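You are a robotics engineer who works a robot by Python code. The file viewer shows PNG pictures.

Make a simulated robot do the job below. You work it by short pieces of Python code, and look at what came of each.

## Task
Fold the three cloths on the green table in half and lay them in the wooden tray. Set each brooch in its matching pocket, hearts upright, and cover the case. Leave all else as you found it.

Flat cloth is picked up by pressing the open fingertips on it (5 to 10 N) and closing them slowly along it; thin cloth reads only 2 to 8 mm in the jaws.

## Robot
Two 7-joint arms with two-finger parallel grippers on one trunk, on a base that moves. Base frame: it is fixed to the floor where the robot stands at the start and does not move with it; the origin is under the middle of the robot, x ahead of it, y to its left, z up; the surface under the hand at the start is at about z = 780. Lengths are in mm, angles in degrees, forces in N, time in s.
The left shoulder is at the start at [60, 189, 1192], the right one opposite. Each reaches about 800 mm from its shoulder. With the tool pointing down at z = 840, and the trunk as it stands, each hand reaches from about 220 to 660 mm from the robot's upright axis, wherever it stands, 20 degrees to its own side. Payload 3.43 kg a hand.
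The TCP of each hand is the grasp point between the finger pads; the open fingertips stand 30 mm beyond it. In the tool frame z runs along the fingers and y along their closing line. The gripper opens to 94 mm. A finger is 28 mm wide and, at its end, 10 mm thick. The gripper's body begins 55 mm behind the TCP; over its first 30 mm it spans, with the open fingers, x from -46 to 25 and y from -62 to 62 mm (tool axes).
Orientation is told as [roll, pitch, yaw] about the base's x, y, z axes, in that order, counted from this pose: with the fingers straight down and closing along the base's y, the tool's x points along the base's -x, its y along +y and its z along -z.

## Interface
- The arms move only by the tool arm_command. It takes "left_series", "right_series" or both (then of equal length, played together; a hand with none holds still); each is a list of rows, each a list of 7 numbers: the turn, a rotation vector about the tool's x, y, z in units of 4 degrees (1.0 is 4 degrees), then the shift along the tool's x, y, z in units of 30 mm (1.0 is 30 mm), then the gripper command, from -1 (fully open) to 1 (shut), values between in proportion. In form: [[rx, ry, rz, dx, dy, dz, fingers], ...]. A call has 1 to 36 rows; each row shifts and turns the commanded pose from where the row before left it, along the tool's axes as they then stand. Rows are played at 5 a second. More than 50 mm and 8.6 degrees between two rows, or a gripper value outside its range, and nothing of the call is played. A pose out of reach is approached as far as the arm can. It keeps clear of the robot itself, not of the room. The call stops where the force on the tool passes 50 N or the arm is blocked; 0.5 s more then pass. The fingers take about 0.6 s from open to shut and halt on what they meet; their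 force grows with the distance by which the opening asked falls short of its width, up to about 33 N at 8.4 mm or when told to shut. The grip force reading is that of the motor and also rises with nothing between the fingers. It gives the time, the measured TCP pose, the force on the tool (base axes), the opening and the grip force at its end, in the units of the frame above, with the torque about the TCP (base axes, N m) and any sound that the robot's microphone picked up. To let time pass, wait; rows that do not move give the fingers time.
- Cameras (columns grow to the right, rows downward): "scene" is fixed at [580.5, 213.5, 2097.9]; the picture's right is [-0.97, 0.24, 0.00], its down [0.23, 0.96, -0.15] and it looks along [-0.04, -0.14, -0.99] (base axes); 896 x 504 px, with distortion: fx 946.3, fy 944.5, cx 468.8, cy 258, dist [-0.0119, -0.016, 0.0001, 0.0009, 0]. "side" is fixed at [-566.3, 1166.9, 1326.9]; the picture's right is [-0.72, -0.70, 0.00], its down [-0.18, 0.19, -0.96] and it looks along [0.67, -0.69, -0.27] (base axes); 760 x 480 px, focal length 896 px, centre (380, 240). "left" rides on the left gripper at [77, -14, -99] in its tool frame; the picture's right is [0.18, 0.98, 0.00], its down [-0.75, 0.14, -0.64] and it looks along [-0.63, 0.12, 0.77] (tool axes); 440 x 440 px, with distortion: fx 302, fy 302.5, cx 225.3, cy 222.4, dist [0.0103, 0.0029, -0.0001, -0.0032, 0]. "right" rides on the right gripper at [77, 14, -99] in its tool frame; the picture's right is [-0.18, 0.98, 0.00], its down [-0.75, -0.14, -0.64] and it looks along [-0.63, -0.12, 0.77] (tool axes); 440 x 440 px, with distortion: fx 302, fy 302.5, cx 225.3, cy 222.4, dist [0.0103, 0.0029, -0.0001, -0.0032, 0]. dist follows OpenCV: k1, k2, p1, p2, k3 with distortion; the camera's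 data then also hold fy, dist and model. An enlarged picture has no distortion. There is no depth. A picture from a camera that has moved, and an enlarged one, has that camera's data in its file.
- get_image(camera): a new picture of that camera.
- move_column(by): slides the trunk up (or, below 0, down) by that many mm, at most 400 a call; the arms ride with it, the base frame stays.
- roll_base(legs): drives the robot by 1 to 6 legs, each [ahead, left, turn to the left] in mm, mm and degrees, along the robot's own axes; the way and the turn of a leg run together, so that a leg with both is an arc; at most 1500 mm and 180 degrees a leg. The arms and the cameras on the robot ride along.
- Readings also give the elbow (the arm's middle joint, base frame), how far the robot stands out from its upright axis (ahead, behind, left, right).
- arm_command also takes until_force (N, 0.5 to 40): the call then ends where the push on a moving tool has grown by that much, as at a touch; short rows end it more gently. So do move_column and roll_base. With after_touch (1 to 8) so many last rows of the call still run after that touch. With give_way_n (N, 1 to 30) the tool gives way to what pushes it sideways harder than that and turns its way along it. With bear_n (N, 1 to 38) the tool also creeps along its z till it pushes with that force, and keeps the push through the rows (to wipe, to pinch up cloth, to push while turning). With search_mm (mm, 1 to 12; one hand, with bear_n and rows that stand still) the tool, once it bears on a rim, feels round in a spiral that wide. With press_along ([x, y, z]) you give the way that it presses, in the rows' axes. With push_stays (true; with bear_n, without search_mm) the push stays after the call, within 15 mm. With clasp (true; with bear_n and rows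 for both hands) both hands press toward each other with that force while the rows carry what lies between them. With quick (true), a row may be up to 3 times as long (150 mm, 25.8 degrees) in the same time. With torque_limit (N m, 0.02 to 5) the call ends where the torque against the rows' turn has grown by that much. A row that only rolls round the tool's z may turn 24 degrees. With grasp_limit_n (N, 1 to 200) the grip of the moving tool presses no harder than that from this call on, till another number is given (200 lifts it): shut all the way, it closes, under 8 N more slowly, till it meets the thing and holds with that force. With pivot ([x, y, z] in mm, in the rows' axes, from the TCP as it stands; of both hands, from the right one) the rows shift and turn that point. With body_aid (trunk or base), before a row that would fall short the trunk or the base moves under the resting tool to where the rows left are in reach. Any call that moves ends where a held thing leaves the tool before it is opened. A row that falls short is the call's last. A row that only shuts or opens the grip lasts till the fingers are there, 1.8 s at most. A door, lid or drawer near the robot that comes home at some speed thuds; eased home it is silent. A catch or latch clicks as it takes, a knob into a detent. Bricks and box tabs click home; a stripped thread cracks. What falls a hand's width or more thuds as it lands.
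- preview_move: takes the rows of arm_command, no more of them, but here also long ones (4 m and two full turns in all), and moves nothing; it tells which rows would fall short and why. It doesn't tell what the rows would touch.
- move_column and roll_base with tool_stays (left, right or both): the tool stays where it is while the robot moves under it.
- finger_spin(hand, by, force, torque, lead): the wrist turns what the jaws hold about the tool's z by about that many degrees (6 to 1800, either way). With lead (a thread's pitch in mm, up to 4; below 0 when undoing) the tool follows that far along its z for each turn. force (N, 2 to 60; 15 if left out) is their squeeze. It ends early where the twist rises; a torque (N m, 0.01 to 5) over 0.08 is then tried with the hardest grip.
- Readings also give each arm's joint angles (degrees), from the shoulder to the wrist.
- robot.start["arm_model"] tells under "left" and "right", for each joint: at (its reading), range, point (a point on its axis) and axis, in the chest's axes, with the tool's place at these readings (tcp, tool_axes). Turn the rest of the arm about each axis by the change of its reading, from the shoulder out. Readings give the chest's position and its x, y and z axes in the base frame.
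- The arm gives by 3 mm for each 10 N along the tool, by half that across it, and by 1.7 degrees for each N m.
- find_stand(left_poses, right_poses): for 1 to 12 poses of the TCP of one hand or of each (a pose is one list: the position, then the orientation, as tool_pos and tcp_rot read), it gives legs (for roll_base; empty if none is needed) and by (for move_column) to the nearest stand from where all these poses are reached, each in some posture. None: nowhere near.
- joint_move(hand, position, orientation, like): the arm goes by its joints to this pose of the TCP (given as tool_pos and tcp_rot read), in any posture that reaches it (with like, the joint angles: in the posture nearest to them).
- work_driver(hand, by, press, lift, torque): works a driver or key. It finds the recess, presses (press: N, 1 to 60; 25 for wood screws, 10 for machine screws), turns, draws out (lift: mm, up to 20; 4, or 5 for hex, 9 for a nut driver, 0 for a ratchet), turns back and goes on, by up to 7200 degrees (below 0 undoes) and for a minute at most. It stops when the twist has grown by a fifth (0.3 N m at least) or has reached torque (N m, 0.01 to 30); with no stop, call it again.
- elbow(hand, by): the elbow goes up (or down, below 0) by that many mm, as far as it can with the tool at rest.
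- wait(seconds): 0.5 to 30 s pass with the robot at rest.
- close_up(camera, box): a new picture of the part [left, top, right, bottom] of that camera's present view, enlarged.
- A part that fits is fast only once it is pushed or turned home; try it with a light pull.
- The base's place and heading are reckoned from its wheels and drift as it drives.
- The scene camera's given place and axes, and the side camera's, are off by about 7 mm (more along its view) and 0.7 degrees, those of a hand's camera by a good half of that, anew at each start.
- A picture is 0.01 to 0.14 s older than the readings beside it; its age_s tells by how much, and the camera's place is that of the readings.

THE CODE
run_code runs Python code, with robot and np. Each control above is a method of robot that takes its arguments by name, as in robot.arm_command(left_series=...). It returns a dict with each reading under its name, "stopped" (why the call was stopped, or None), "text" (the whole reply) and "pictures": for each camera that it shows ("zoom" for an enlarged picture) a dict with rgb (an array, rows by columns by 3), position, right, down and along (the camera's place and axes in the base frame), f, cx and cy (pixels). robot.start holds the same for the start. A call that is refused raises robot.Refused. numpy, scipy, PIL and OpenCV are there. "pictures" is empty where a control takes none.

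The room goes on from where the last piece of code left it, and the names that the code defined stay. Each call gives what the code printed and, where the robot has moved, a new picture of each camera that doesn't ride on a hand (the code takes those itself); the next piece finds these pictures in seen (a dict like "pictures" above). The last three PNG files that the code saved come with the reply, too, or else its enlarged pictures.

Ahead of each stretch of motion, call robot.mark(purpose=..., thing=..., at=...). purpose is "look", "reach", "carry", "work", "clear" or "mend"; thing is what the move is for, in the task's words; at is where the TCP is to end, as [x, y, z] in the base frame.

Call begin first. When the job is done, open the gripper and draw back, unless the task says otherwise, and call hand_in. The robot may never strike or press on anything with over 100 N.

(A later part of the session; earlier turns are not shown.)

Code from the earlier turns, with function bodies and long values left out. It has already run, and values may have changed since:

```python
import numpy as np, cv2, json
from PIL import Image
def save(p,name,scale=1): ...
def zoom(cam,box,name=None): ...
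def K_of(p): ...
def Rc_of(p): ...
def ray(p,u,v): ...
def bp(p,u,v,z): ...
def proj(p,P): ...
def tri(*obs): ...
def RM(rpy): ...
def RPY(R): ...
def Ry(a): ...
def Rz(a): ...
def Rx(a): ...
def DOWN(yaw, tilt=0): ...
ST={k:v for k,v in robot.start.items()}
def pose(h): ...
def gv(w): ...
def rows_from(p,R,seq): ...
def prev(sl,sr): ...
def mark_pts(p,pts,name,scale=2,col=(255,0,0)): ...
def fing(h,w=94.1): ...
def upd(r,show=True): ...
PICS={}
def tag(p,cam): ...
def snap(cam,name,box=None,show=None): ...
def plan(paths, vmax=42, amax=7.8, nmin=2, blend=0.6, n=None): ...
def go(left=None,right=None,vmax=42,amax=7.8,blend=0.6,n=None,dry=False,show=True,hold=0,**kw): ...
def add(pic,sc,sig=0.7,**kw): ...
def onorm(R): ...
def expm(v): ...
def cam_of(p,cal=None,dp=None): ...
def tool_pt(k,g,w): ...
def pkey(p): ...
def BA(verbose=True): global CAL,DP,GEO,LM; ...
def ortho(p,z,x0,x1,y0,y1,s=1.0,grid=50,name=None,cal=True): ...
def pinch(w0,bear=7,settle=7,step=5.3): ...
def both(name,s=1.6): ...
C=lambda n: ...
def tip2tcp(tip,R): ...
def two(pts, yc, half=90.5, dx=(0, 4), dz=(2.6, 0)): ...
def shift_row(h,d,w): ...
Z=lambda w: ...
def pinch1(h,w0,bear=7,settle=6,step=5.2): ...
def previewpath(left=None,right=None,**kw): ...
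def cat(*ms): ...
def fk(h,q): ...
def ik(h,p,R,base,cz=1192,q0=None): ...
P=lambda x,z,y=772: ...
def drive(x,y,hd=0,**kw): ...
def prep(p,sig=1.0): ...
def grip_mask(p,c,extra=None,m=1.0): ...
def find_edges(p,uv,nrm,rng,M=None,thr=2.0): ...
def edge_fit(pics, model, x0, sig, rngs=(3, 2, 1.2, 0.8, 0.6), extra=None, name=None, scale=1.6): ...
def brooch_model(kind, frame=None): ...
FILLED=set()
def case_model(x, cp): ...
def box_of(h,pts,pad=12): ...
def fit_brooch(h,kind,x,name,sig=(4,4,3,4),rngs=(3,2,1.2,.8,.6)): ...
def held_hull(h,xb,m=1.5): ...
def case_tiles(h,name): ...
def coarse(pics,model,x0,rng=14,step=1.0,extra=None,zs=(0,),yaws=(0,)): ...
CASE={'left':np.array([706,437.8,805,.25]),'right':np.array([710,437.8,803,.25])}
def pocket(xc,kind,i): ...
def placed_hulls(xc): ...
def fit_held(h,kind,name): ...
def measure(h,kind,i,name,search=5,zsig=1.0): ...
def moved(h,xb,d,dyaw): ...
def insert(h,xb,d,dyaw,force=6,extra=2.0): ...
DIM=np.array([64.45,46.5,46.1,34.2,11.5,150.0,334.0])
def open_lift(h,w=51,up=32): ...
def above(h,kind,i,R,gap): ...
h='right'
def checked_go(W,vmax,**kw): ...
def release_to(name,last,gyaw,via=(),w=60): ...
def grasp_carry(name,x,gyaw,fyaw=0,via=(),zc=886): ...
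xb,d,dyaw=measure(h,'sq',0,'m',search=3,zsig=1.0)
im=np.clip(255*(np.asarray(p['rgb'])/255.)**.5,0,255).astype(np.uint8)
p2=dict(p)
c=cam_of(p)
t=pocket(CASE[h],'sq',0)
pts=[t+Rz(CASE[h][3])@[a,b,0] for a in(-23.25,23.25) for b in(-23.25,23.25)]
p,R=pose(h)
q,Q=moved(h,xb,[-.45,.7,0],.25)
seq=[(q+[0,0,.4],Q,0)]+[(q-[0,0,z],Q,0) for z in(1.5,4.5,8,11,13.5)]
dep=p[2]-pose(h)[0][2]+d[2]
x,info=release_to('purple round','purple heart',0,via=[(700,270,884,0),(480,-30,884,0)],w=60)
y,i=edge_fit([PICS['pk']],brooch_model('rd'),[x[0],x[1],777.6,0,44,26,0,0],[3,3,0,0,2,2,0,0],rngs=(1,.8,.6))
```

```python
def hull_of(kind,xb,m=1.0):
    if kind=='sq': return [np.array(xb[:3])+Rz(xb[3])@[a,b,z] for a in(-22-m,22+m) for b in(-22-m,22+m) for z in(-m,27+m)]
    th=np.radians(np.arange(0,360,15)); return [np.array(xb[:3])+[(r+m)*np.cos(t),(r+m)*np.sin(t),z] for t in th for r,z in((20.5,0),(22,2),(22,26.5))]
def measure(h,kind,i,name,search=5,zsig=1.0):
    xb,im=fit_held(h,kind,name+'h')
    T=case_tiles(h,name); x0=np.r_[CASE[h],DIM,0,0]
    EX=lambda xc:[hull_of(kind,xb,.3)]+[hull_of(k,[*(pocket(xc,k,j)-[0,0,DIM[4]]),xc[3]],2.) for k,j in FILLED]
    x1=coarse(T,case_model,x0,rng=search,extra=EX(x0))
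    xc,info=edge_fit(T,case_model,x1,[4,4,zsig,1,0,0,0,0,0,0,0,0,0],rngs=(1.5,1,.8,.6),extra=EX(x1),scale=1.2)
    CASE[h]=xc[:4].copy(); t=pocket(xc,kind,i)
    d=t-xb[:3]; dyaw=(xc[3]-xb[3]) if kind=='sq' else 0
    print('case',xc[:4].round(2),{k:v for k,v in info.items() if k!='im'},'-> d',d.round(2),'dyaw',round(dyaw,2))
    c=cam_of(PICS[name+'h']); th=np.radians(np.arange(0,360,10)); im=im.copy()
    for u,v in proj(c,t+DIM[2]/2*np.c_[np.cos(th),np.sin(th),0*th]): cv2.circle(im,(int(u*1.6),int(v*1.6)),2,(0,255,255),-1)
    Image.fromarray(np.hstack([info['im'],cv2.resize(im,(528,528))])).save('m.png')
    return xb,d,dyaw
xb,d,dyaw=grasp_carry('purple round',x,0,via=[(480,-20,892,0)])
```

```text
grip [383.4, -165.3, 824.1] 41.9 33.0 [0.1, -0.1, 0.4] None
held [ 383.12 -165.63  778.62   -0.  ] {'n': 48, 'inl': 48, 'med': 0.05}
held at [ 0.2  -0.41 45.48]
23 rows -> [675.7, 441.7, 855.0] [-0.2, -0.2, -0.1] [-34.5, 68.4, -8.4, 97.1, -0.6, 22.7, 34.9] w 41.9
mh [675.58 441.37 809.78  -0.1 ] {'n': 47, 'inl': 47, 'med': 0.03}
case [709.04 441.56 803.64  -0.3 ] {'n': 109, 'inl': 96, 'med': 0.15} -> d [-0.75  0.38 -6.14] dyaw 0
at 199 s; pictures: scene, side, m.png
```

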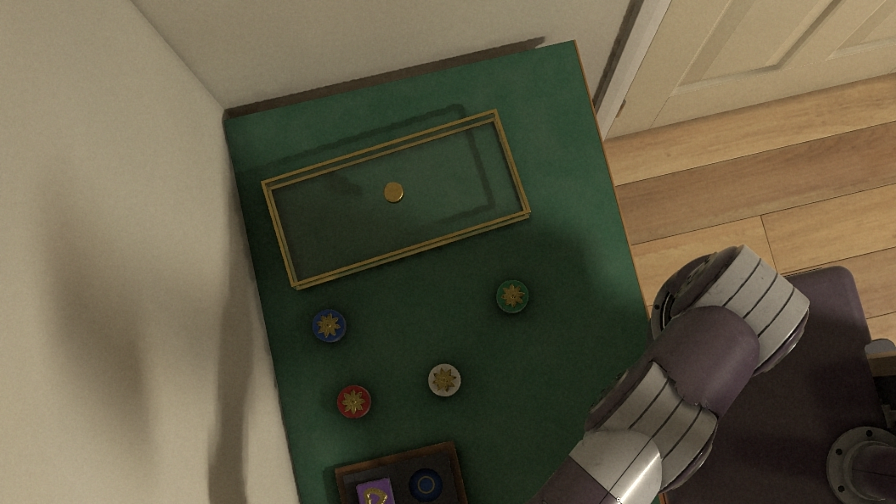

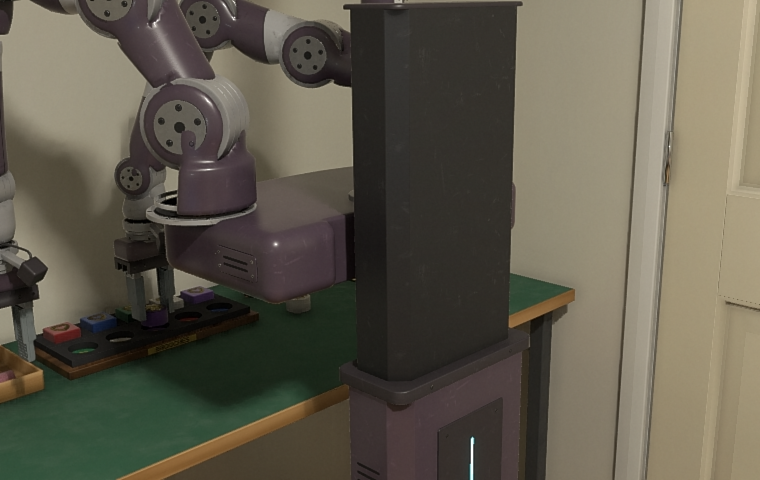

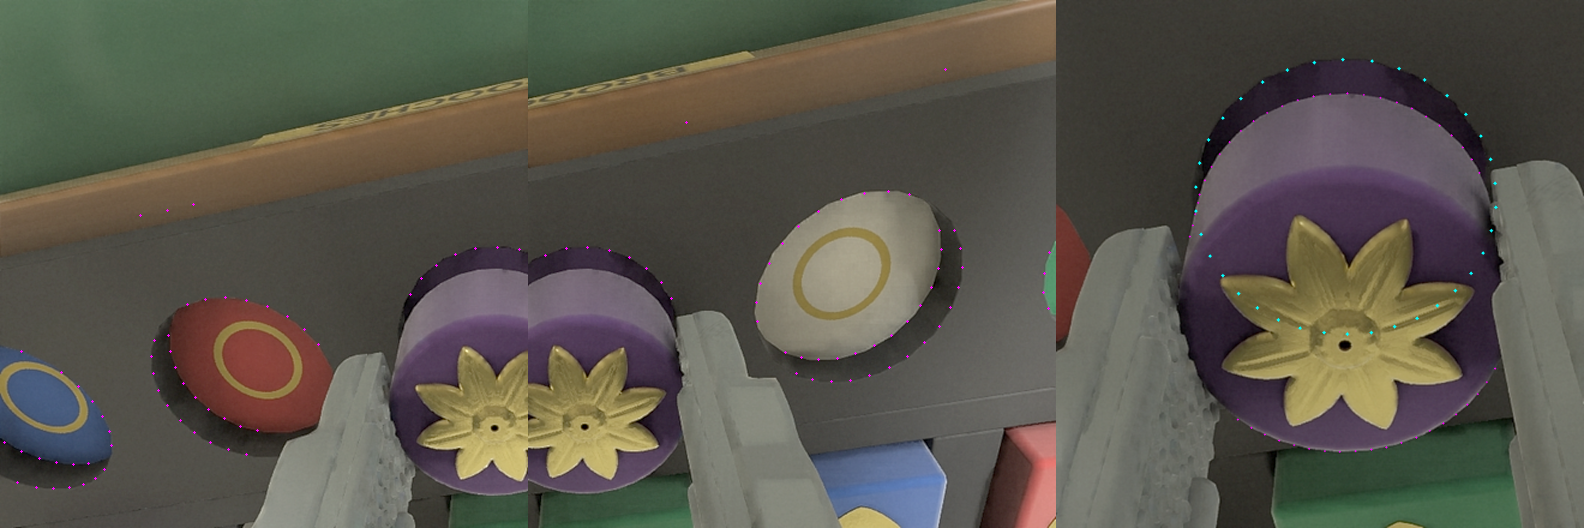

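```python
for k in('ma','mb'): PICS['near_'+k]=PICS[k]
dep=insert(h,xb,d,dyaw,force=5)
snap(h,'Rin',[130,60,310,240],show=1.2)
assert dep>9.3
FILLED.add(('rd',2)); OFF=np.array([-.5,6.5])
x,info=release_to('green round','purple round',10,via=[(650,380,884,0),(560,150,880,8)],w=60)
```

```text
t 201.1 stopped stopped in row 6 (right hand): the force on the tool changed by as much as was asked; the commanded pose now lies on the row's line, as far along as the tool got base [251.8, 382.7, -0.3] chest [252.9, 383.8, 1188.6]
  left [539.7, 740.8, 899.7] [-0.1, 0.0, 0.3] F [0.0, 0.1, 0.4] w 52.0 g 0.0
  right [675.0, 442.4, 838.5] [-0.2, -0.2, -0.1] F [0.6, 0.0, 0.6] w 41.9 g 33.2
depth in pocket 10.4
14 rows -> [500.0, 86.7, 866.4] [0.3, 0.0, 10.3] [29.6, 47.5, 15.1, 136.7, -0.9, -19.2, -39.2] w 60.5
green round [500.74  87.77 777.21   0.  ] offset [0.7 7.3] {'n': 76, 'inl': 76, 'med': 0.04}
at 206 s; pictures: scene, side, Rin.png, pk.png
```

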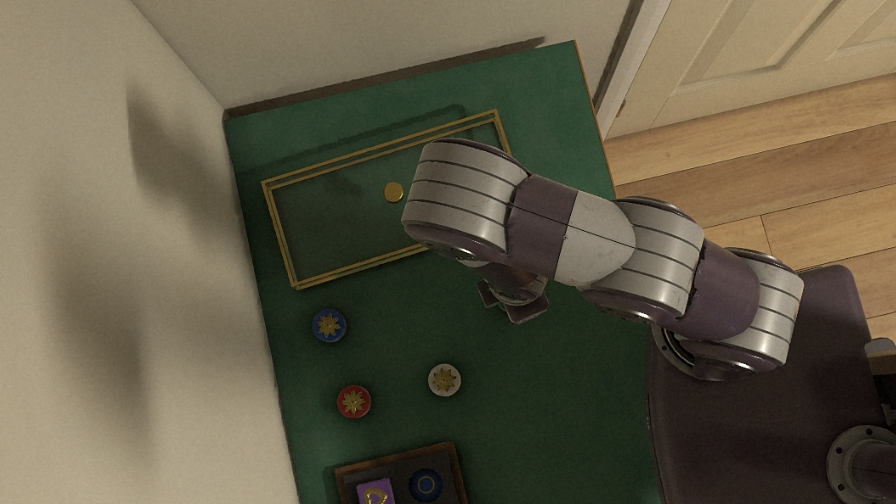

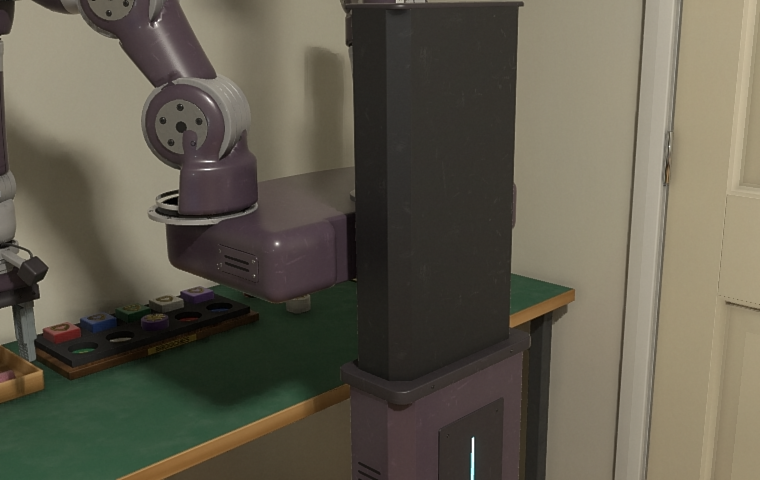

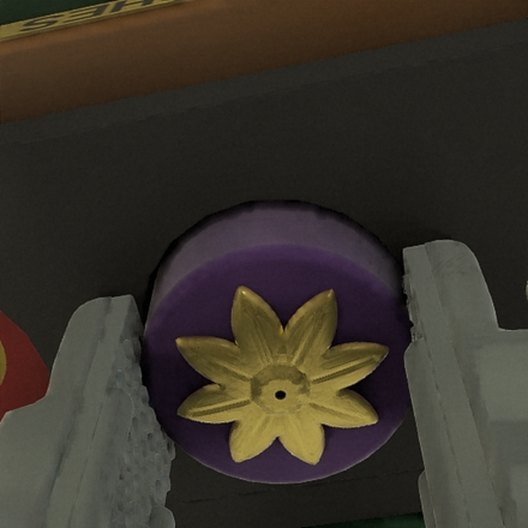

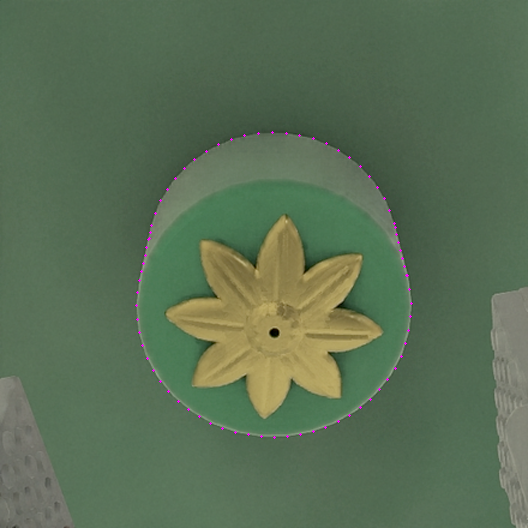

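```python
xb,d,dyaw=grasp_carry('green round',x,10,via=[(570,170,890,6)])
```

```text
grip [500.8, 87.9, 823.3] 41.9 33.3 [-0.1, -0.4, 1.0] None
held [500.57  87.28 777.27   9.8 ] {'n': 47, 'inl': 45, 'med': 0.03}
held at [ 0.26 -0.33 46.03]
19 rows -> [675.9, 570.6, 857.6] [0.2, -0.2, 0.2] [-46.1, 77.7, -7.1, 67.7, 0.1, 41.3, 45.7] w 41.9
mh [675.81 570.54 811.5    0.2 ] {'n': 48, 'inl': 47, 'med': 0.04}
case [708.19 440.98 803.65  -0.2 ] {'n': 52, 'inl': 49, 'med': 0.12} -> d [-1.37 -0.54 -7.84] dyaw 0
at 214 s; pictures: scene, side, m.png
```

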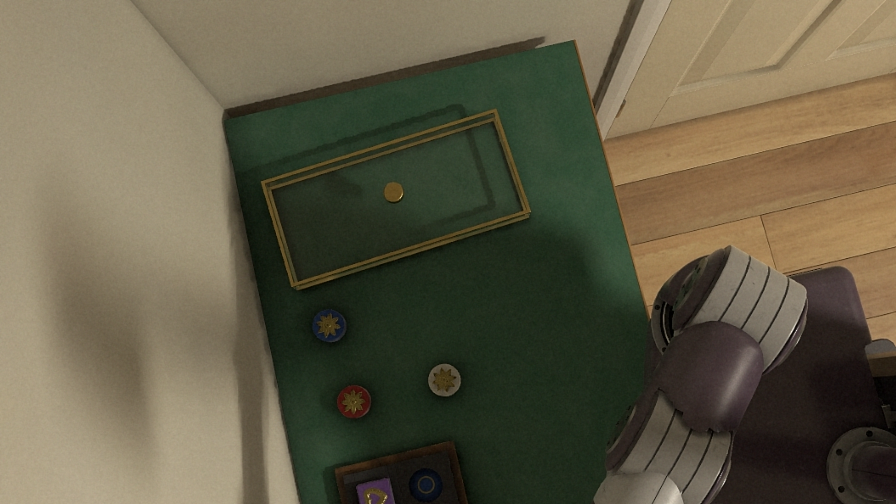

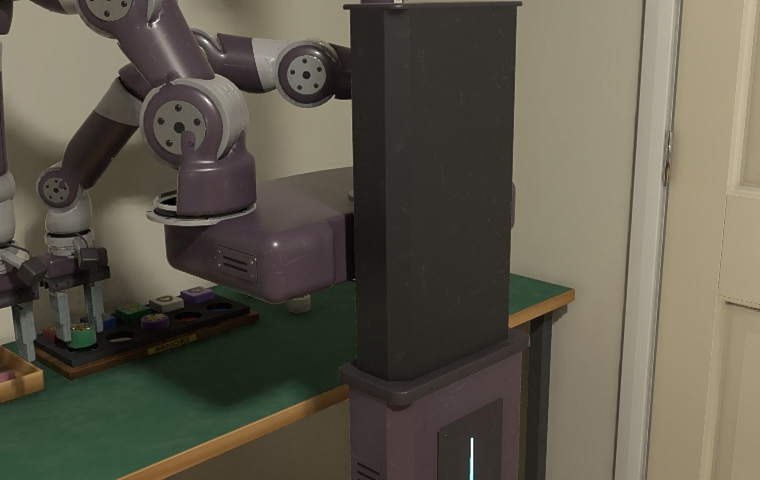

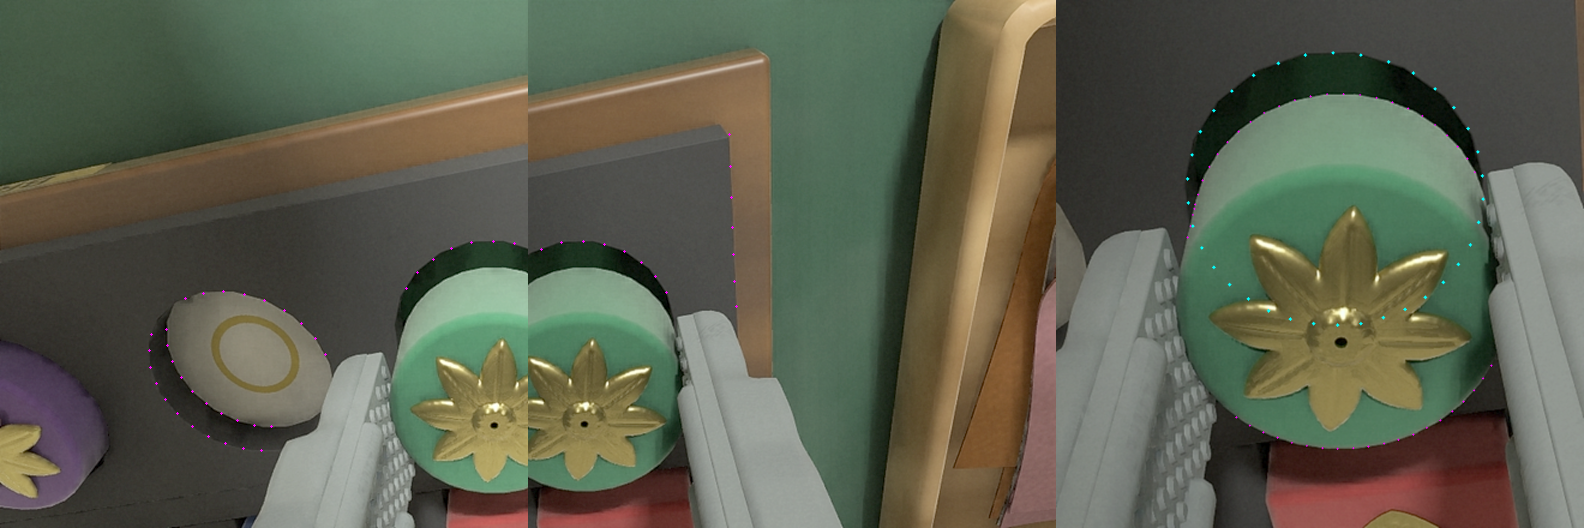

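```python
def seat(kind,i,xb,d,dyaw):
    if np.hypot(d[0],d[1])>1.2:
        p,R=pose(h); q,Q=moved(h,xb,[d[0],d[1],0],dyaw); dz=max(0,-d[2]-2.8)
        upd(robot.arm_command(right_series=rows_from(p,R,[(q-[0,0,dz*.5],Q,0),(q-[0,0,dz],Q,0)])),False)
        xb,d,dyaw=measure(h,kind,i,'m',search=3,zsig=1.0)
    dep=insert(h,xb,d,dyaw,force=5)
    snap(h,'Rin',[130,60,310,240],show=1.2)
    assert dep>9.3
    FILLED.add((kind,i))
for k in('ma','mb'): PICS['left_'+k]=PICS[k]
seat('rd',4,xb,d,dyaw)
x,info=release_to('white round','green round',0,via=[(665,510,884,0)],w=60)
```

```text
mh [674.36 570.31 806.1    0.2 ] {'n': 48, 'inl': 48, 'med': 0.04}
case [708.36 441.39 802.95  -0.18] {'n': 49, 'inl': 46, 'med': 0.1} -> d [ 0.2   0.09 -3.15] dyaw 0
t 215.6 stopped stopped in row 4 (right hand): the force on the tool changed by as much as was asked; the commanded pose now lies on the row's line, as far along as the tool got base [251.8, 382.7, -0.3] chest [252.6, 384.1, 1188.9]
  left [539.5, 740.7, 899.8] [-0.1, 0.0, 0.3] F [0.0, 0.0, 0.4] w 52.0 g 0.1
  right [674.5, 570.4, 849.0] [0.2, -0.1, 0.2] F [-0.1, 0.2, 0.1] w 41.9 g 33.0
depth in pocket 0.1
Traceback (most recent call last):
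  File "code72", line 12, in <module>
    seat('rd',4,xb,d,dyaw)
    ~~~~^^^^^^^^^^^^^^^^^^
  File "code72", line 9, in seat
    assert dep>9.3
           ^^^^^^^
AssertionError
at 216 s; pictures: scene, side, m.png, Rin.png
```

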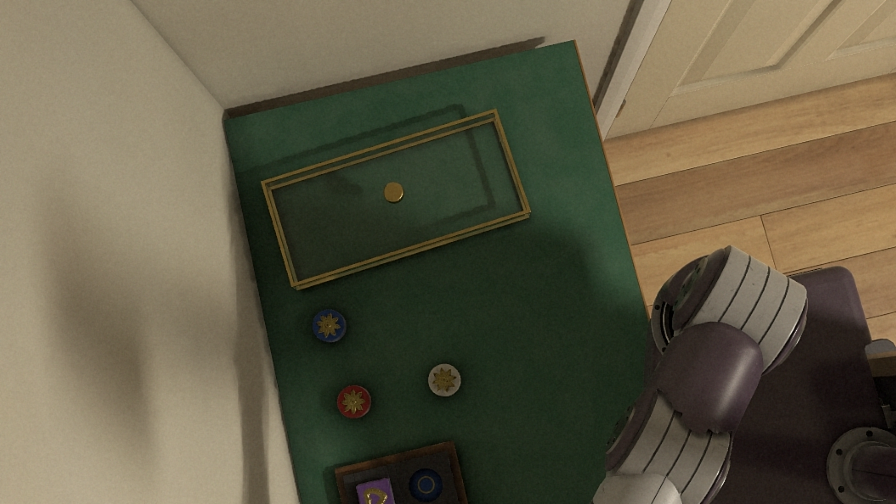

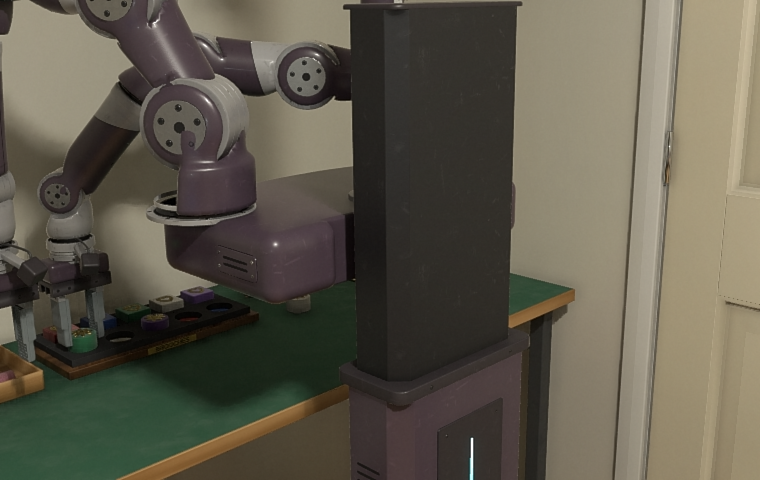

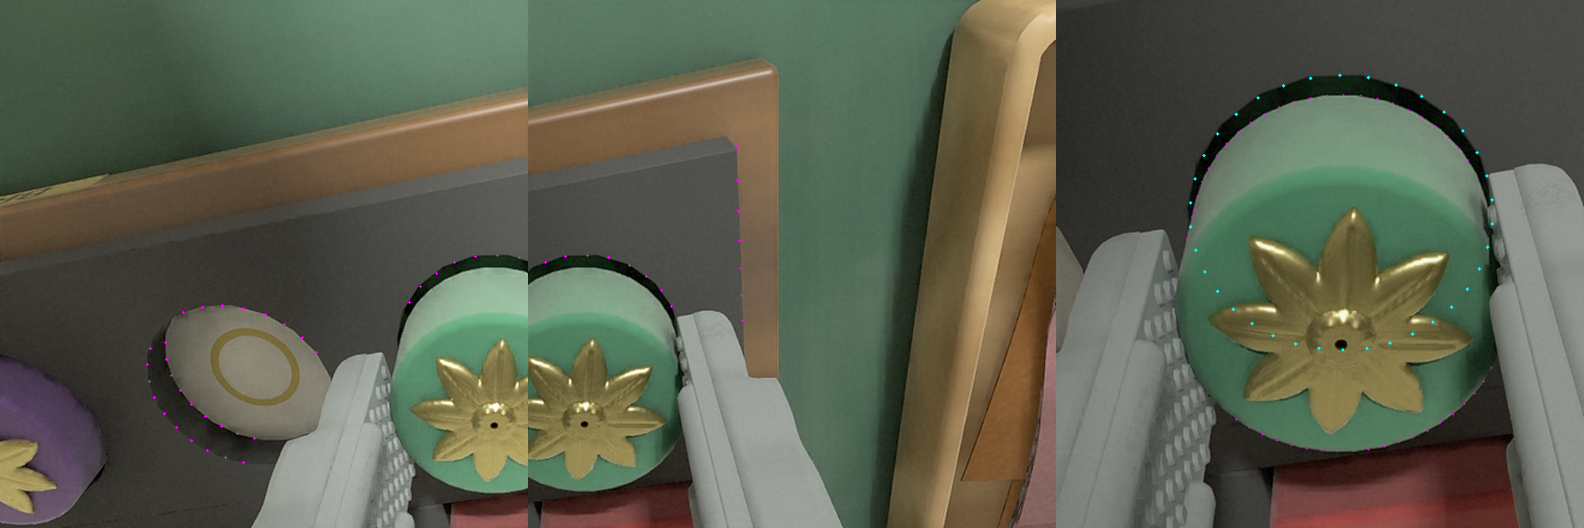

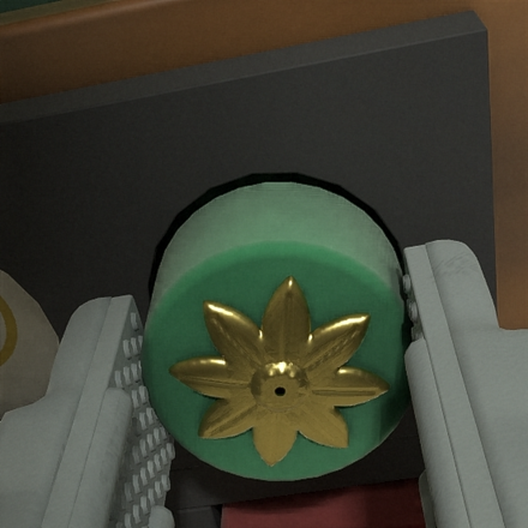

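```python
print(ST['text'][:600])
xb,d,dyaw=measure(h,'rd',4,'m',search=2,zsig=1.0)
p=snap(h,'zz',[165,100,275,210]); zr=(xb[2]+CASE[h][2])/2
im=ortho(p,zr,xb[0]-30,xb[0]+15,xb[1]-30,xb[1]+30,22,grid=0); im=np.clip(255*(im/255.)**.5,0,255).astype(np.uint8)
for r_,col in((22,(255,0,255)),(23,(0,255,255))):
    for t in np.radians(np.arange(0,360,5)): cv2.circle(im,(int((30-r_*np.sin(t))*22),int((15-r_*np.cos(t))*22)),2,col,-1)
Image.fromarray(im).save('o1.png')
y,i=edge_fit([PICS['mh']],brooch_model('rd'),[*xb[:4],44,26,0,0],[3,3,0,0,1,1,0,0],rngs=(1,.8,.6)); print(y,i['inl'],i['n'],i['med'])
y,i=edge_fit([PICS['mh']],brooch_model('rd'),[*xb[:4],44,26,0,0],[3,3,2,0,0,0,3,3],rngs=(1,.8,.6)); print(y,i['inl'],i['n'],i['med'])
```

```text
time_s: 215.6
left_tool_pos: [539.5, 740.7, 899.8]
left_tcp_rot: [-0.1, 0.0, 0.3]
left_contact_force: [0.0, 0.0, 0.4]
left_ft_torque: [0.0, -0.01, 0.01]
left_width: 52.0
left_grasp_force: 0.1
left_joint angles: [36.7, 26.3, 36.5, 112.9, 0.2, 4.2, -36.5]
left_elbow: [494.1, 705.9, 1373.0]
right_tool_pos: [674.5, 570.4, 849.0]
right_tcp_rot: [0.2, -0.1, 0.2]
right_contact_force: [-0.1, 0.2, 0.1]
right_ft_torque: [-0.01, 0.0, 0.01]
right_width: 41.9
right_grasp_force: 33.0
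right_joint angles: [-46.1, 78.7, -6.7, 66.9, 0.1, 40.7, 45.8]
right_elbow: [531.1, 421.0, 1237.0]
right joints allow a turn 
mh [674.36 570.32 802.9    0.2 ] {'n': 48, 'inl': 48, 'med': 0.04}
case [708.05 441.28 803.49  -0.22] {'n': 48, 'inl': 46, 'med': 0.11} -> d [-0.01 -0.01  0.58] dyaw 0
[674.44 570.32 802.9    0.2   44.11  25.82   0.     0.  ] 48 48 0.03
[674.34 570.32 802.87   0.2   44.    26.     0.02   0.27] 48 48 0.03
at 216 s; pictures: m.png, o1.png
```

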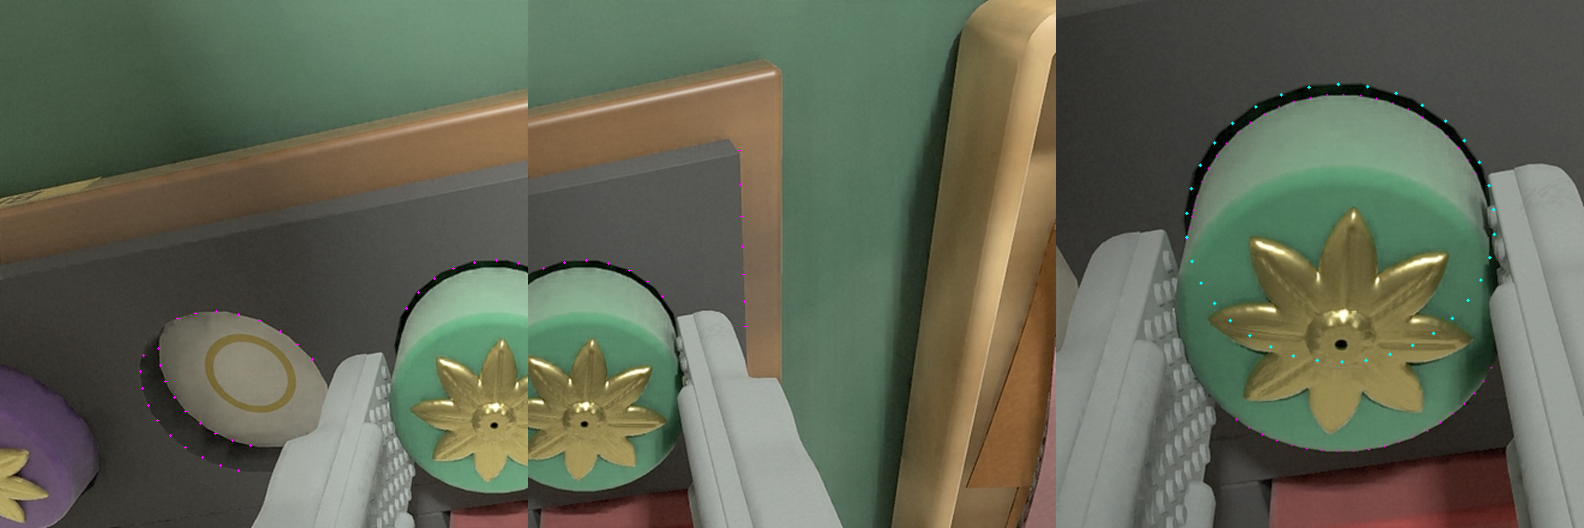

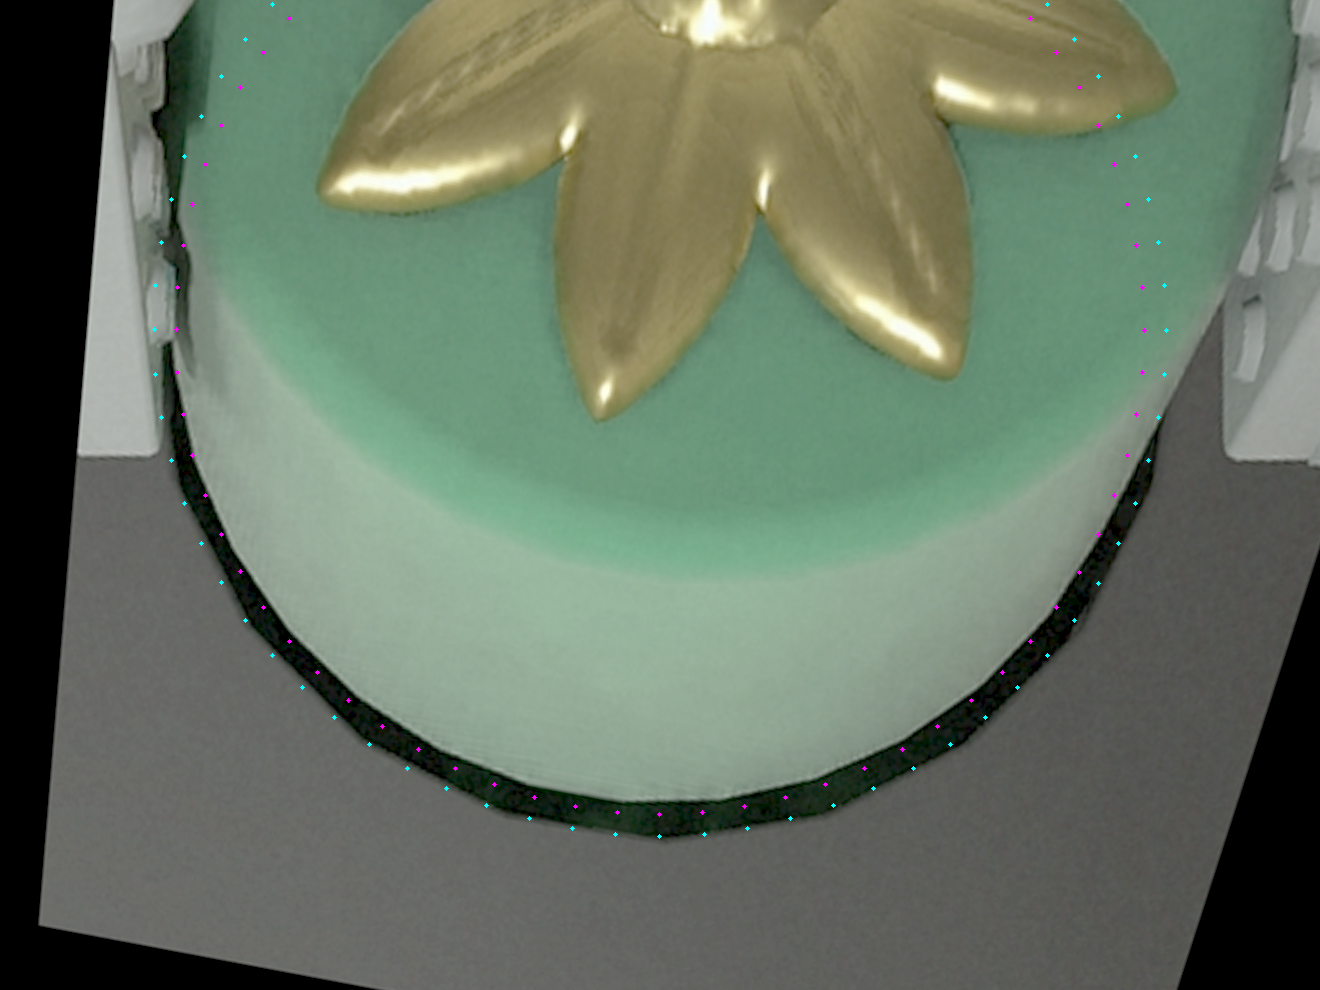

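```python
robot.mark(purpose='mend',thing='green round brooch',at=[674,570,839])
p,R=pose(h); q=p+[-.25,-.2,0]
seq=[(q-[0,0,z],R,0) for z in(0,.7,1.4,2.2,3.2,5,8,11,13)]
r=upd(robot.arm_command(right_series=rows_from(p,R,seq),until_force=5))
dep=p[2]-pose(h)[0][2]+.2; print('depth',dep)
snap(h,'Rin',[130,60,310,240],show=1.2);
```

```text
t 218.0 stopped stopped in row 9 (right hand): the force on the tool changed by as much as was asked; the commanded pose now lies on the row's line, as far along as the tool got base [251.8, 382.7, -0.3] chest [252.6, 384.1, 1188.9]
  left [539.6, 740.7, 899.7] [-0.1, 0.0, 0.3] F [-0.1, 0.0, 0.4] w 52.0 g 0.1
  right [674.2, 570.8, 839.7] [0.2, -0.1, 0.2] F [0.3, -0.1, 0.5] w 41.9 g 32.6
depth 9.499999999999954
at 218 s; pictures: scene, side, Rin.png
```

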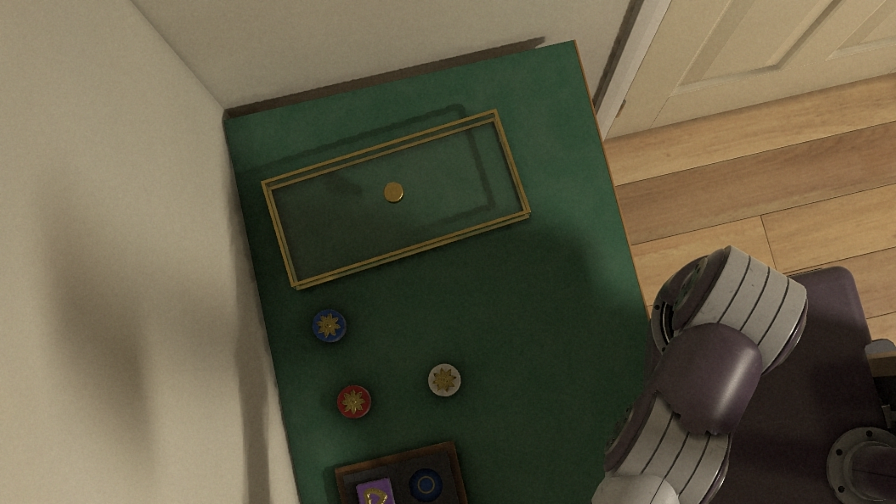

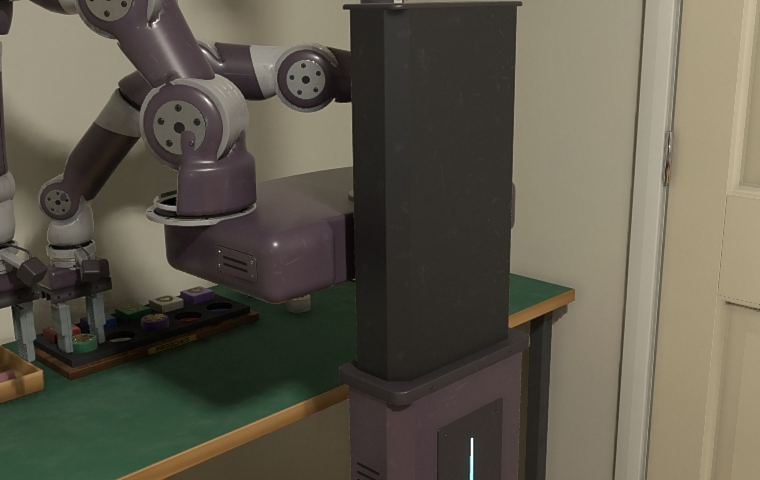

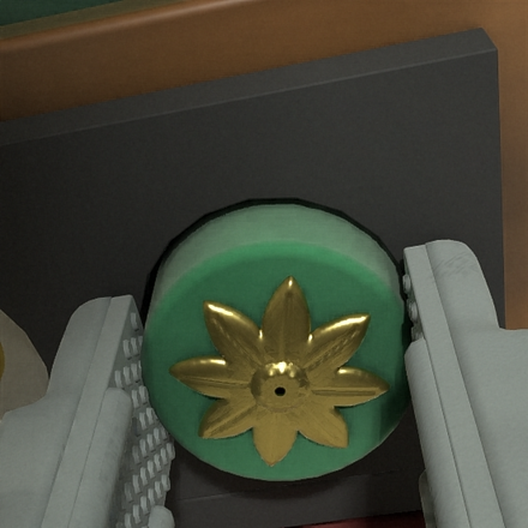

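```python
def insert(h,xb,d,dyaw,force=5,extra=1.5):
    p,R=pose(h); gap=-d[2]; q,Q=moved(h,xb,[d[0]-.2,d[1],0],dyaw)
    zs=list(np.linspace(0,max(gap-1.6,.5),3)[1:])+[gap+k for k in(-.8,0,.8,1.7,2.8,4.6,7.5,10.5,DIM[4]+extra)]
    r=upd(robot.arm_command(**{h+'_series':rows_from(p,R,[(q-[0,0,z],Q,0) for z in zs])},until_force=force),False)
    depth=p[2]-pose(h)[0][2]-gap
    print(r['stopped'],ST[h+'_tool_pos'],ST[h+'_contact_force'],'depth in pocket',round(depth,1)); return depth
FILLED.add(('rd',4))
x,info=release_to('white round','green round',0,via=[(665,510,884,0)],w=60)
assert info['inl']>60
xb,d,dyaw=grasp_carry('white round',x,0)
```

```text
14 rows -> [616.6, 178.5, 868.0] [0.0, 0.1, -0.3] [2.6, 47.7, 12.8, 119.9, -3.7, -0.3, 1.2] w 59.8
white round [619.67 179.95 778.13   0.  ] offset [0.7 8.5] {'n': 76, 'inl': 76, 'med': 0.03}
grip [619.6, 180.8, 823.7] 42.1 33.0 [0.2, -0.2, 0.3] None
held [619.51 180.45 777.85   0.1 ] {'n': 48, 'inl': 48, 'med': 0.02}
held at [-0.07 -0.19 45.86]
15 rows -> [674.9, 506.6, 856.4] [0.1, -0.2, 0.1] [-40.8, 68.6, -1.1, 81.1, -0.1, 31.0, 40.6] w 42.1
mh [675.08 506.5  810.52   0.1 ] {'n': 50, 'inl': 50, 'med': 0.03}
case [708.51 442.13 803.52  -0.29] {'n': 55, 'inl': 45, 'med': 0.17} -> d [-0.44  0.26 -7.  ] dyaw 0
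at 228 s; pictures: scene, side, pk.png, m.png
```

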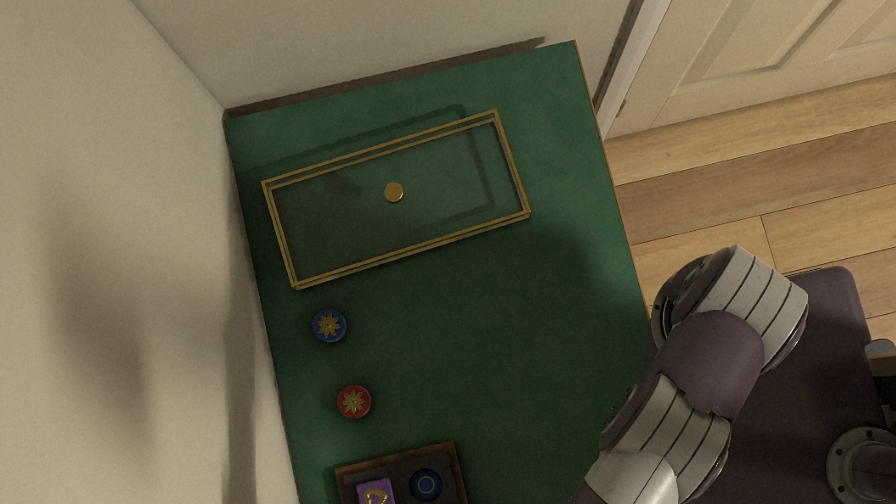

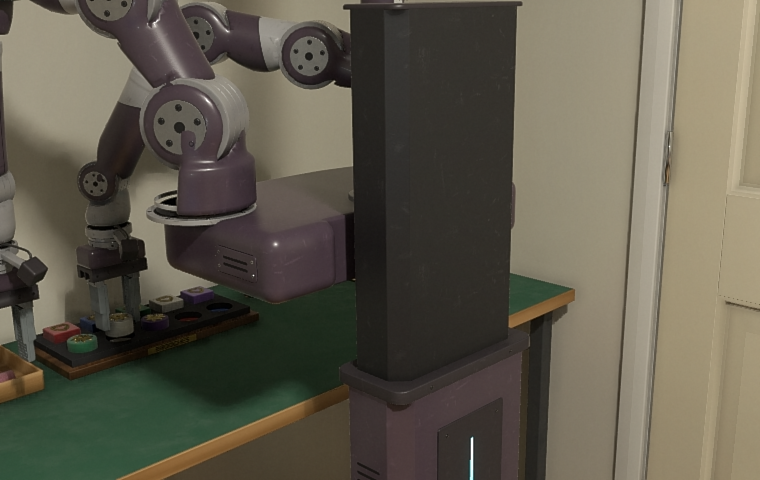

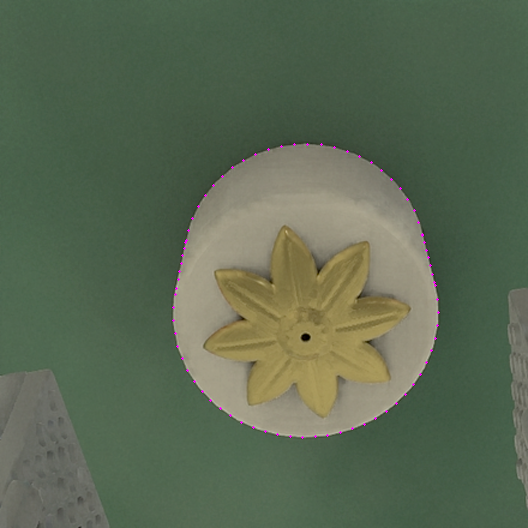

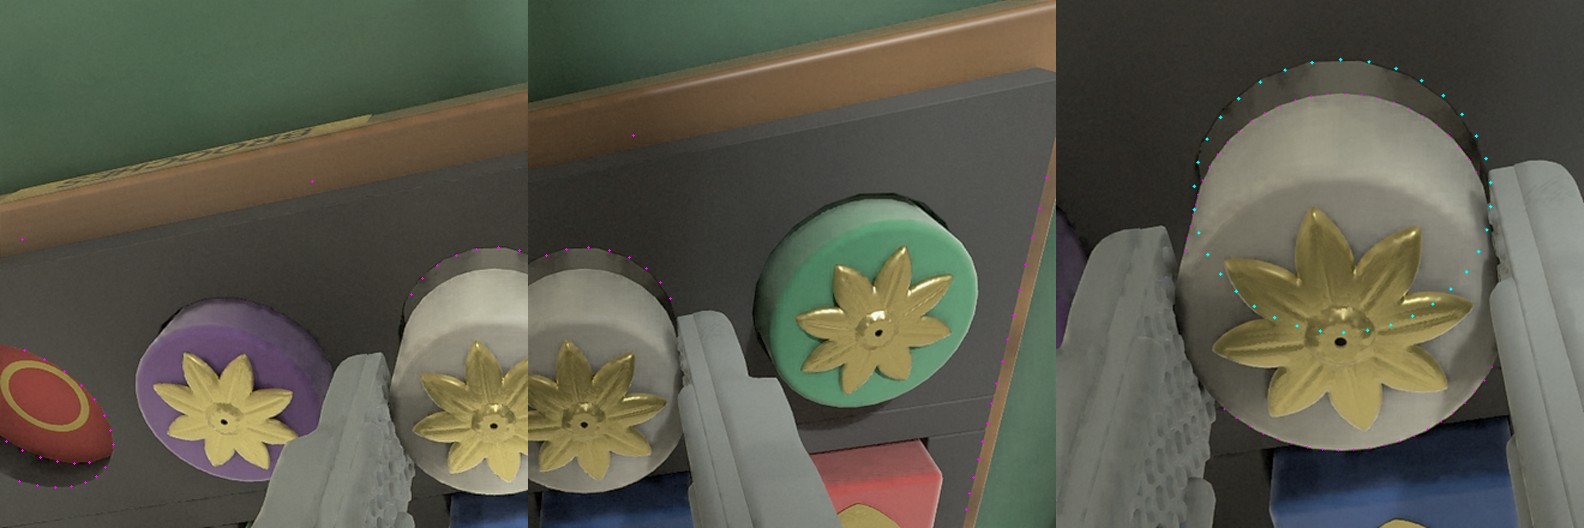

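```python
def rim_model(x,cp):
    th=np.radians(180+np.arange(-4,5)*20.); Vx=np.c_[np.cos(th),np.sin(th),0*th]*x[3]; P=[];T=[]
    for a,b in zip(Vx[:-1],Vx[1:]):
        for s in(.15,.38,.62,.85): P.append(a+(b-a)*s); T.append((b-a)/np.linalg.norm(b-a))
    return np.array(x[:3])+np.array(P),np.array(T),np.ones(len(P),bool)
def refine(i,xb,d,name='m'):
    t=xb[:3]+d
    y,info=edge_fit([PICS[name+'h']],rim_model,[*t,23.05],[2,2,0,.3],rngs=(.9,.7,.5),extra=[hull_of('rd',xb,.1)],name='o1.png',scale=1.6)
    print('rim',y.round(2),'shift',(y[:3]-t).round(2),info['inl'],info['n'],info['med'])
    return (y[:3]-xb[:3]) if info['inl']>=16 and np.linalg.norm(y[:3]-t)<1 else d
def seat(kind,i,xb,d,dyaw):
    d=refine(i,xb,d)
    if np.hypot(d[0],d[1])>1.2:
        p,R=pose(h); q,Q=moved(h,xb,[d[0],d[1],0],dyaw); dz=max(0,-d[2]-3.5)
        upd(robot.arm_command(right_series=rows_from(p,R,[(q-[0,0,dz*.5],Q,0),(q-[0,0,dz],Q,0)])),False)
        xb,d,dyaw=measure(h,kind,i,'m',search=3,zsig=1.0); d=refine(i,xb,d)
    dep=insert(h,xb,d,dyaw,force=5)
    snap(h,'Rin',[130,60,310,240],show=1.2)
    assert dep>9.0
    FILLED.add((kind,i))
seat('rd',3,xb,d,dyaw)
OFF=np.array([.5,8.5])
x,info=release_to('red round','white round',0,via=[(685,450,884,0)],w=60)
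```

```text
rim [674.48 506.33 803.52  23.07] shift [-0.17 -0.42  0.  ] 27 29 0.08
None [675.0, 506.7, 839.1] [0.0, -0.8, 4.6] depth in pocket 10.3
12 rows -> [745.3, 178.2, 864.9] [0.1, -0.1, -0.2] [2.0, 59.0, 6.2, 91.6, 0.4, 23.0, -2.4] w 59.6
red round [746.37 180.47 778.95   0.  ] offset [-0.6  9.5] {'n': 76, 'inl': 76, 'med': 0.03}
at 235 s; pictures: scene, side, o1.png, Rin.png, pk.png
```

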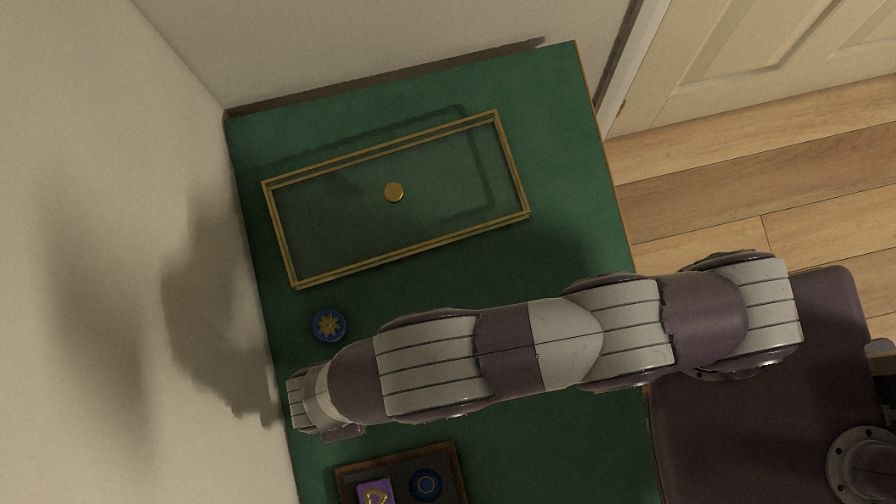

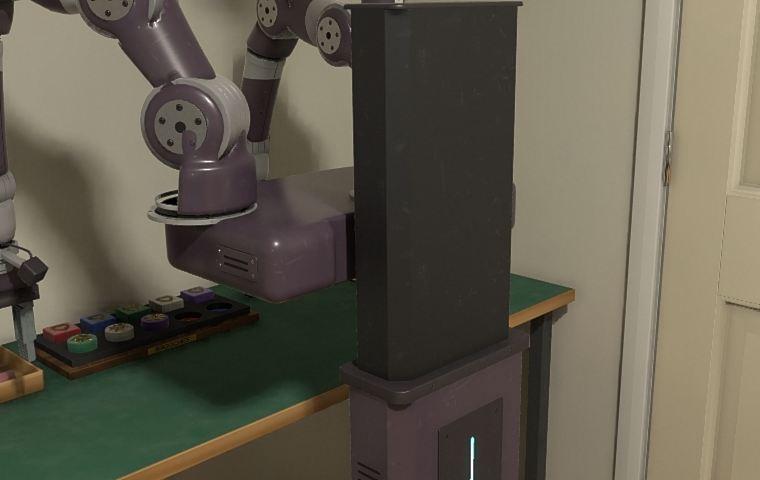

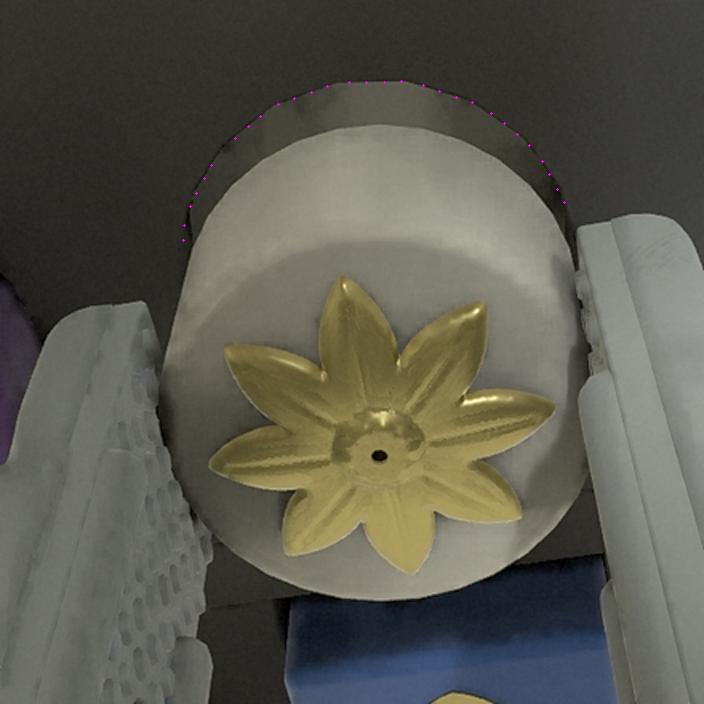

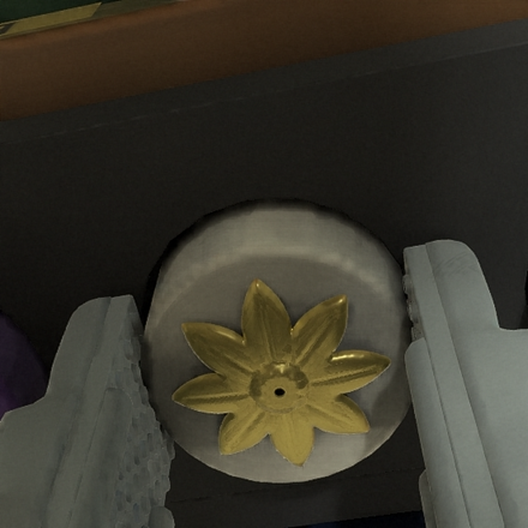

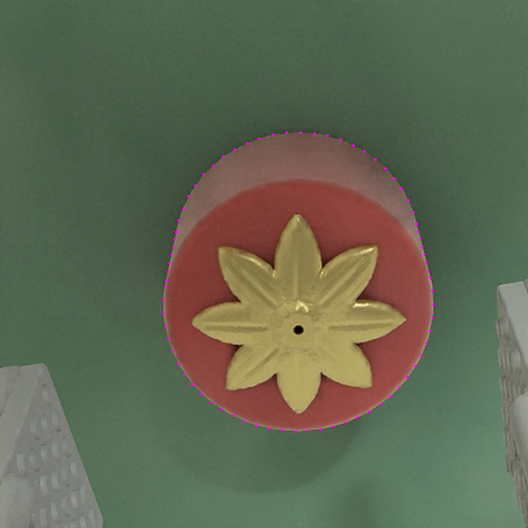

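```python
xb,d,dyaw=grasp_carry('red round',x,0,via=[(732,220,886,0)])
```

```text
grip [746.9, 180.3, 825.2] 41.9 33.0 [0.5, 0.5, 1.6] None
held [746.57 180.11 778.73  -0.2 ] {'n': 48, 'inl': 48, 'med': 0.03}
held at [ 0.25 -0.27 46.47]
12 rows -> [673.4, 378.6, 854.9] [-0.2, -0.1, 0.3] [-27.3, 55.8, 11.2, 95.4, -0.5, 17.4, 27.3] w 41.9
mh [673.16 378.3  808.48   0.3 ] {'n': 48, 'inl': 48, 'med': 0.02}
case [711.02 441.61 803.38  -0.69] {'n': 43, 'inl': 42, 'med': 0.08} -> d [ 2.89 -0.72 -5.1 ] dyaw 0
at 240 s; pictures: scene, side, m.png
```

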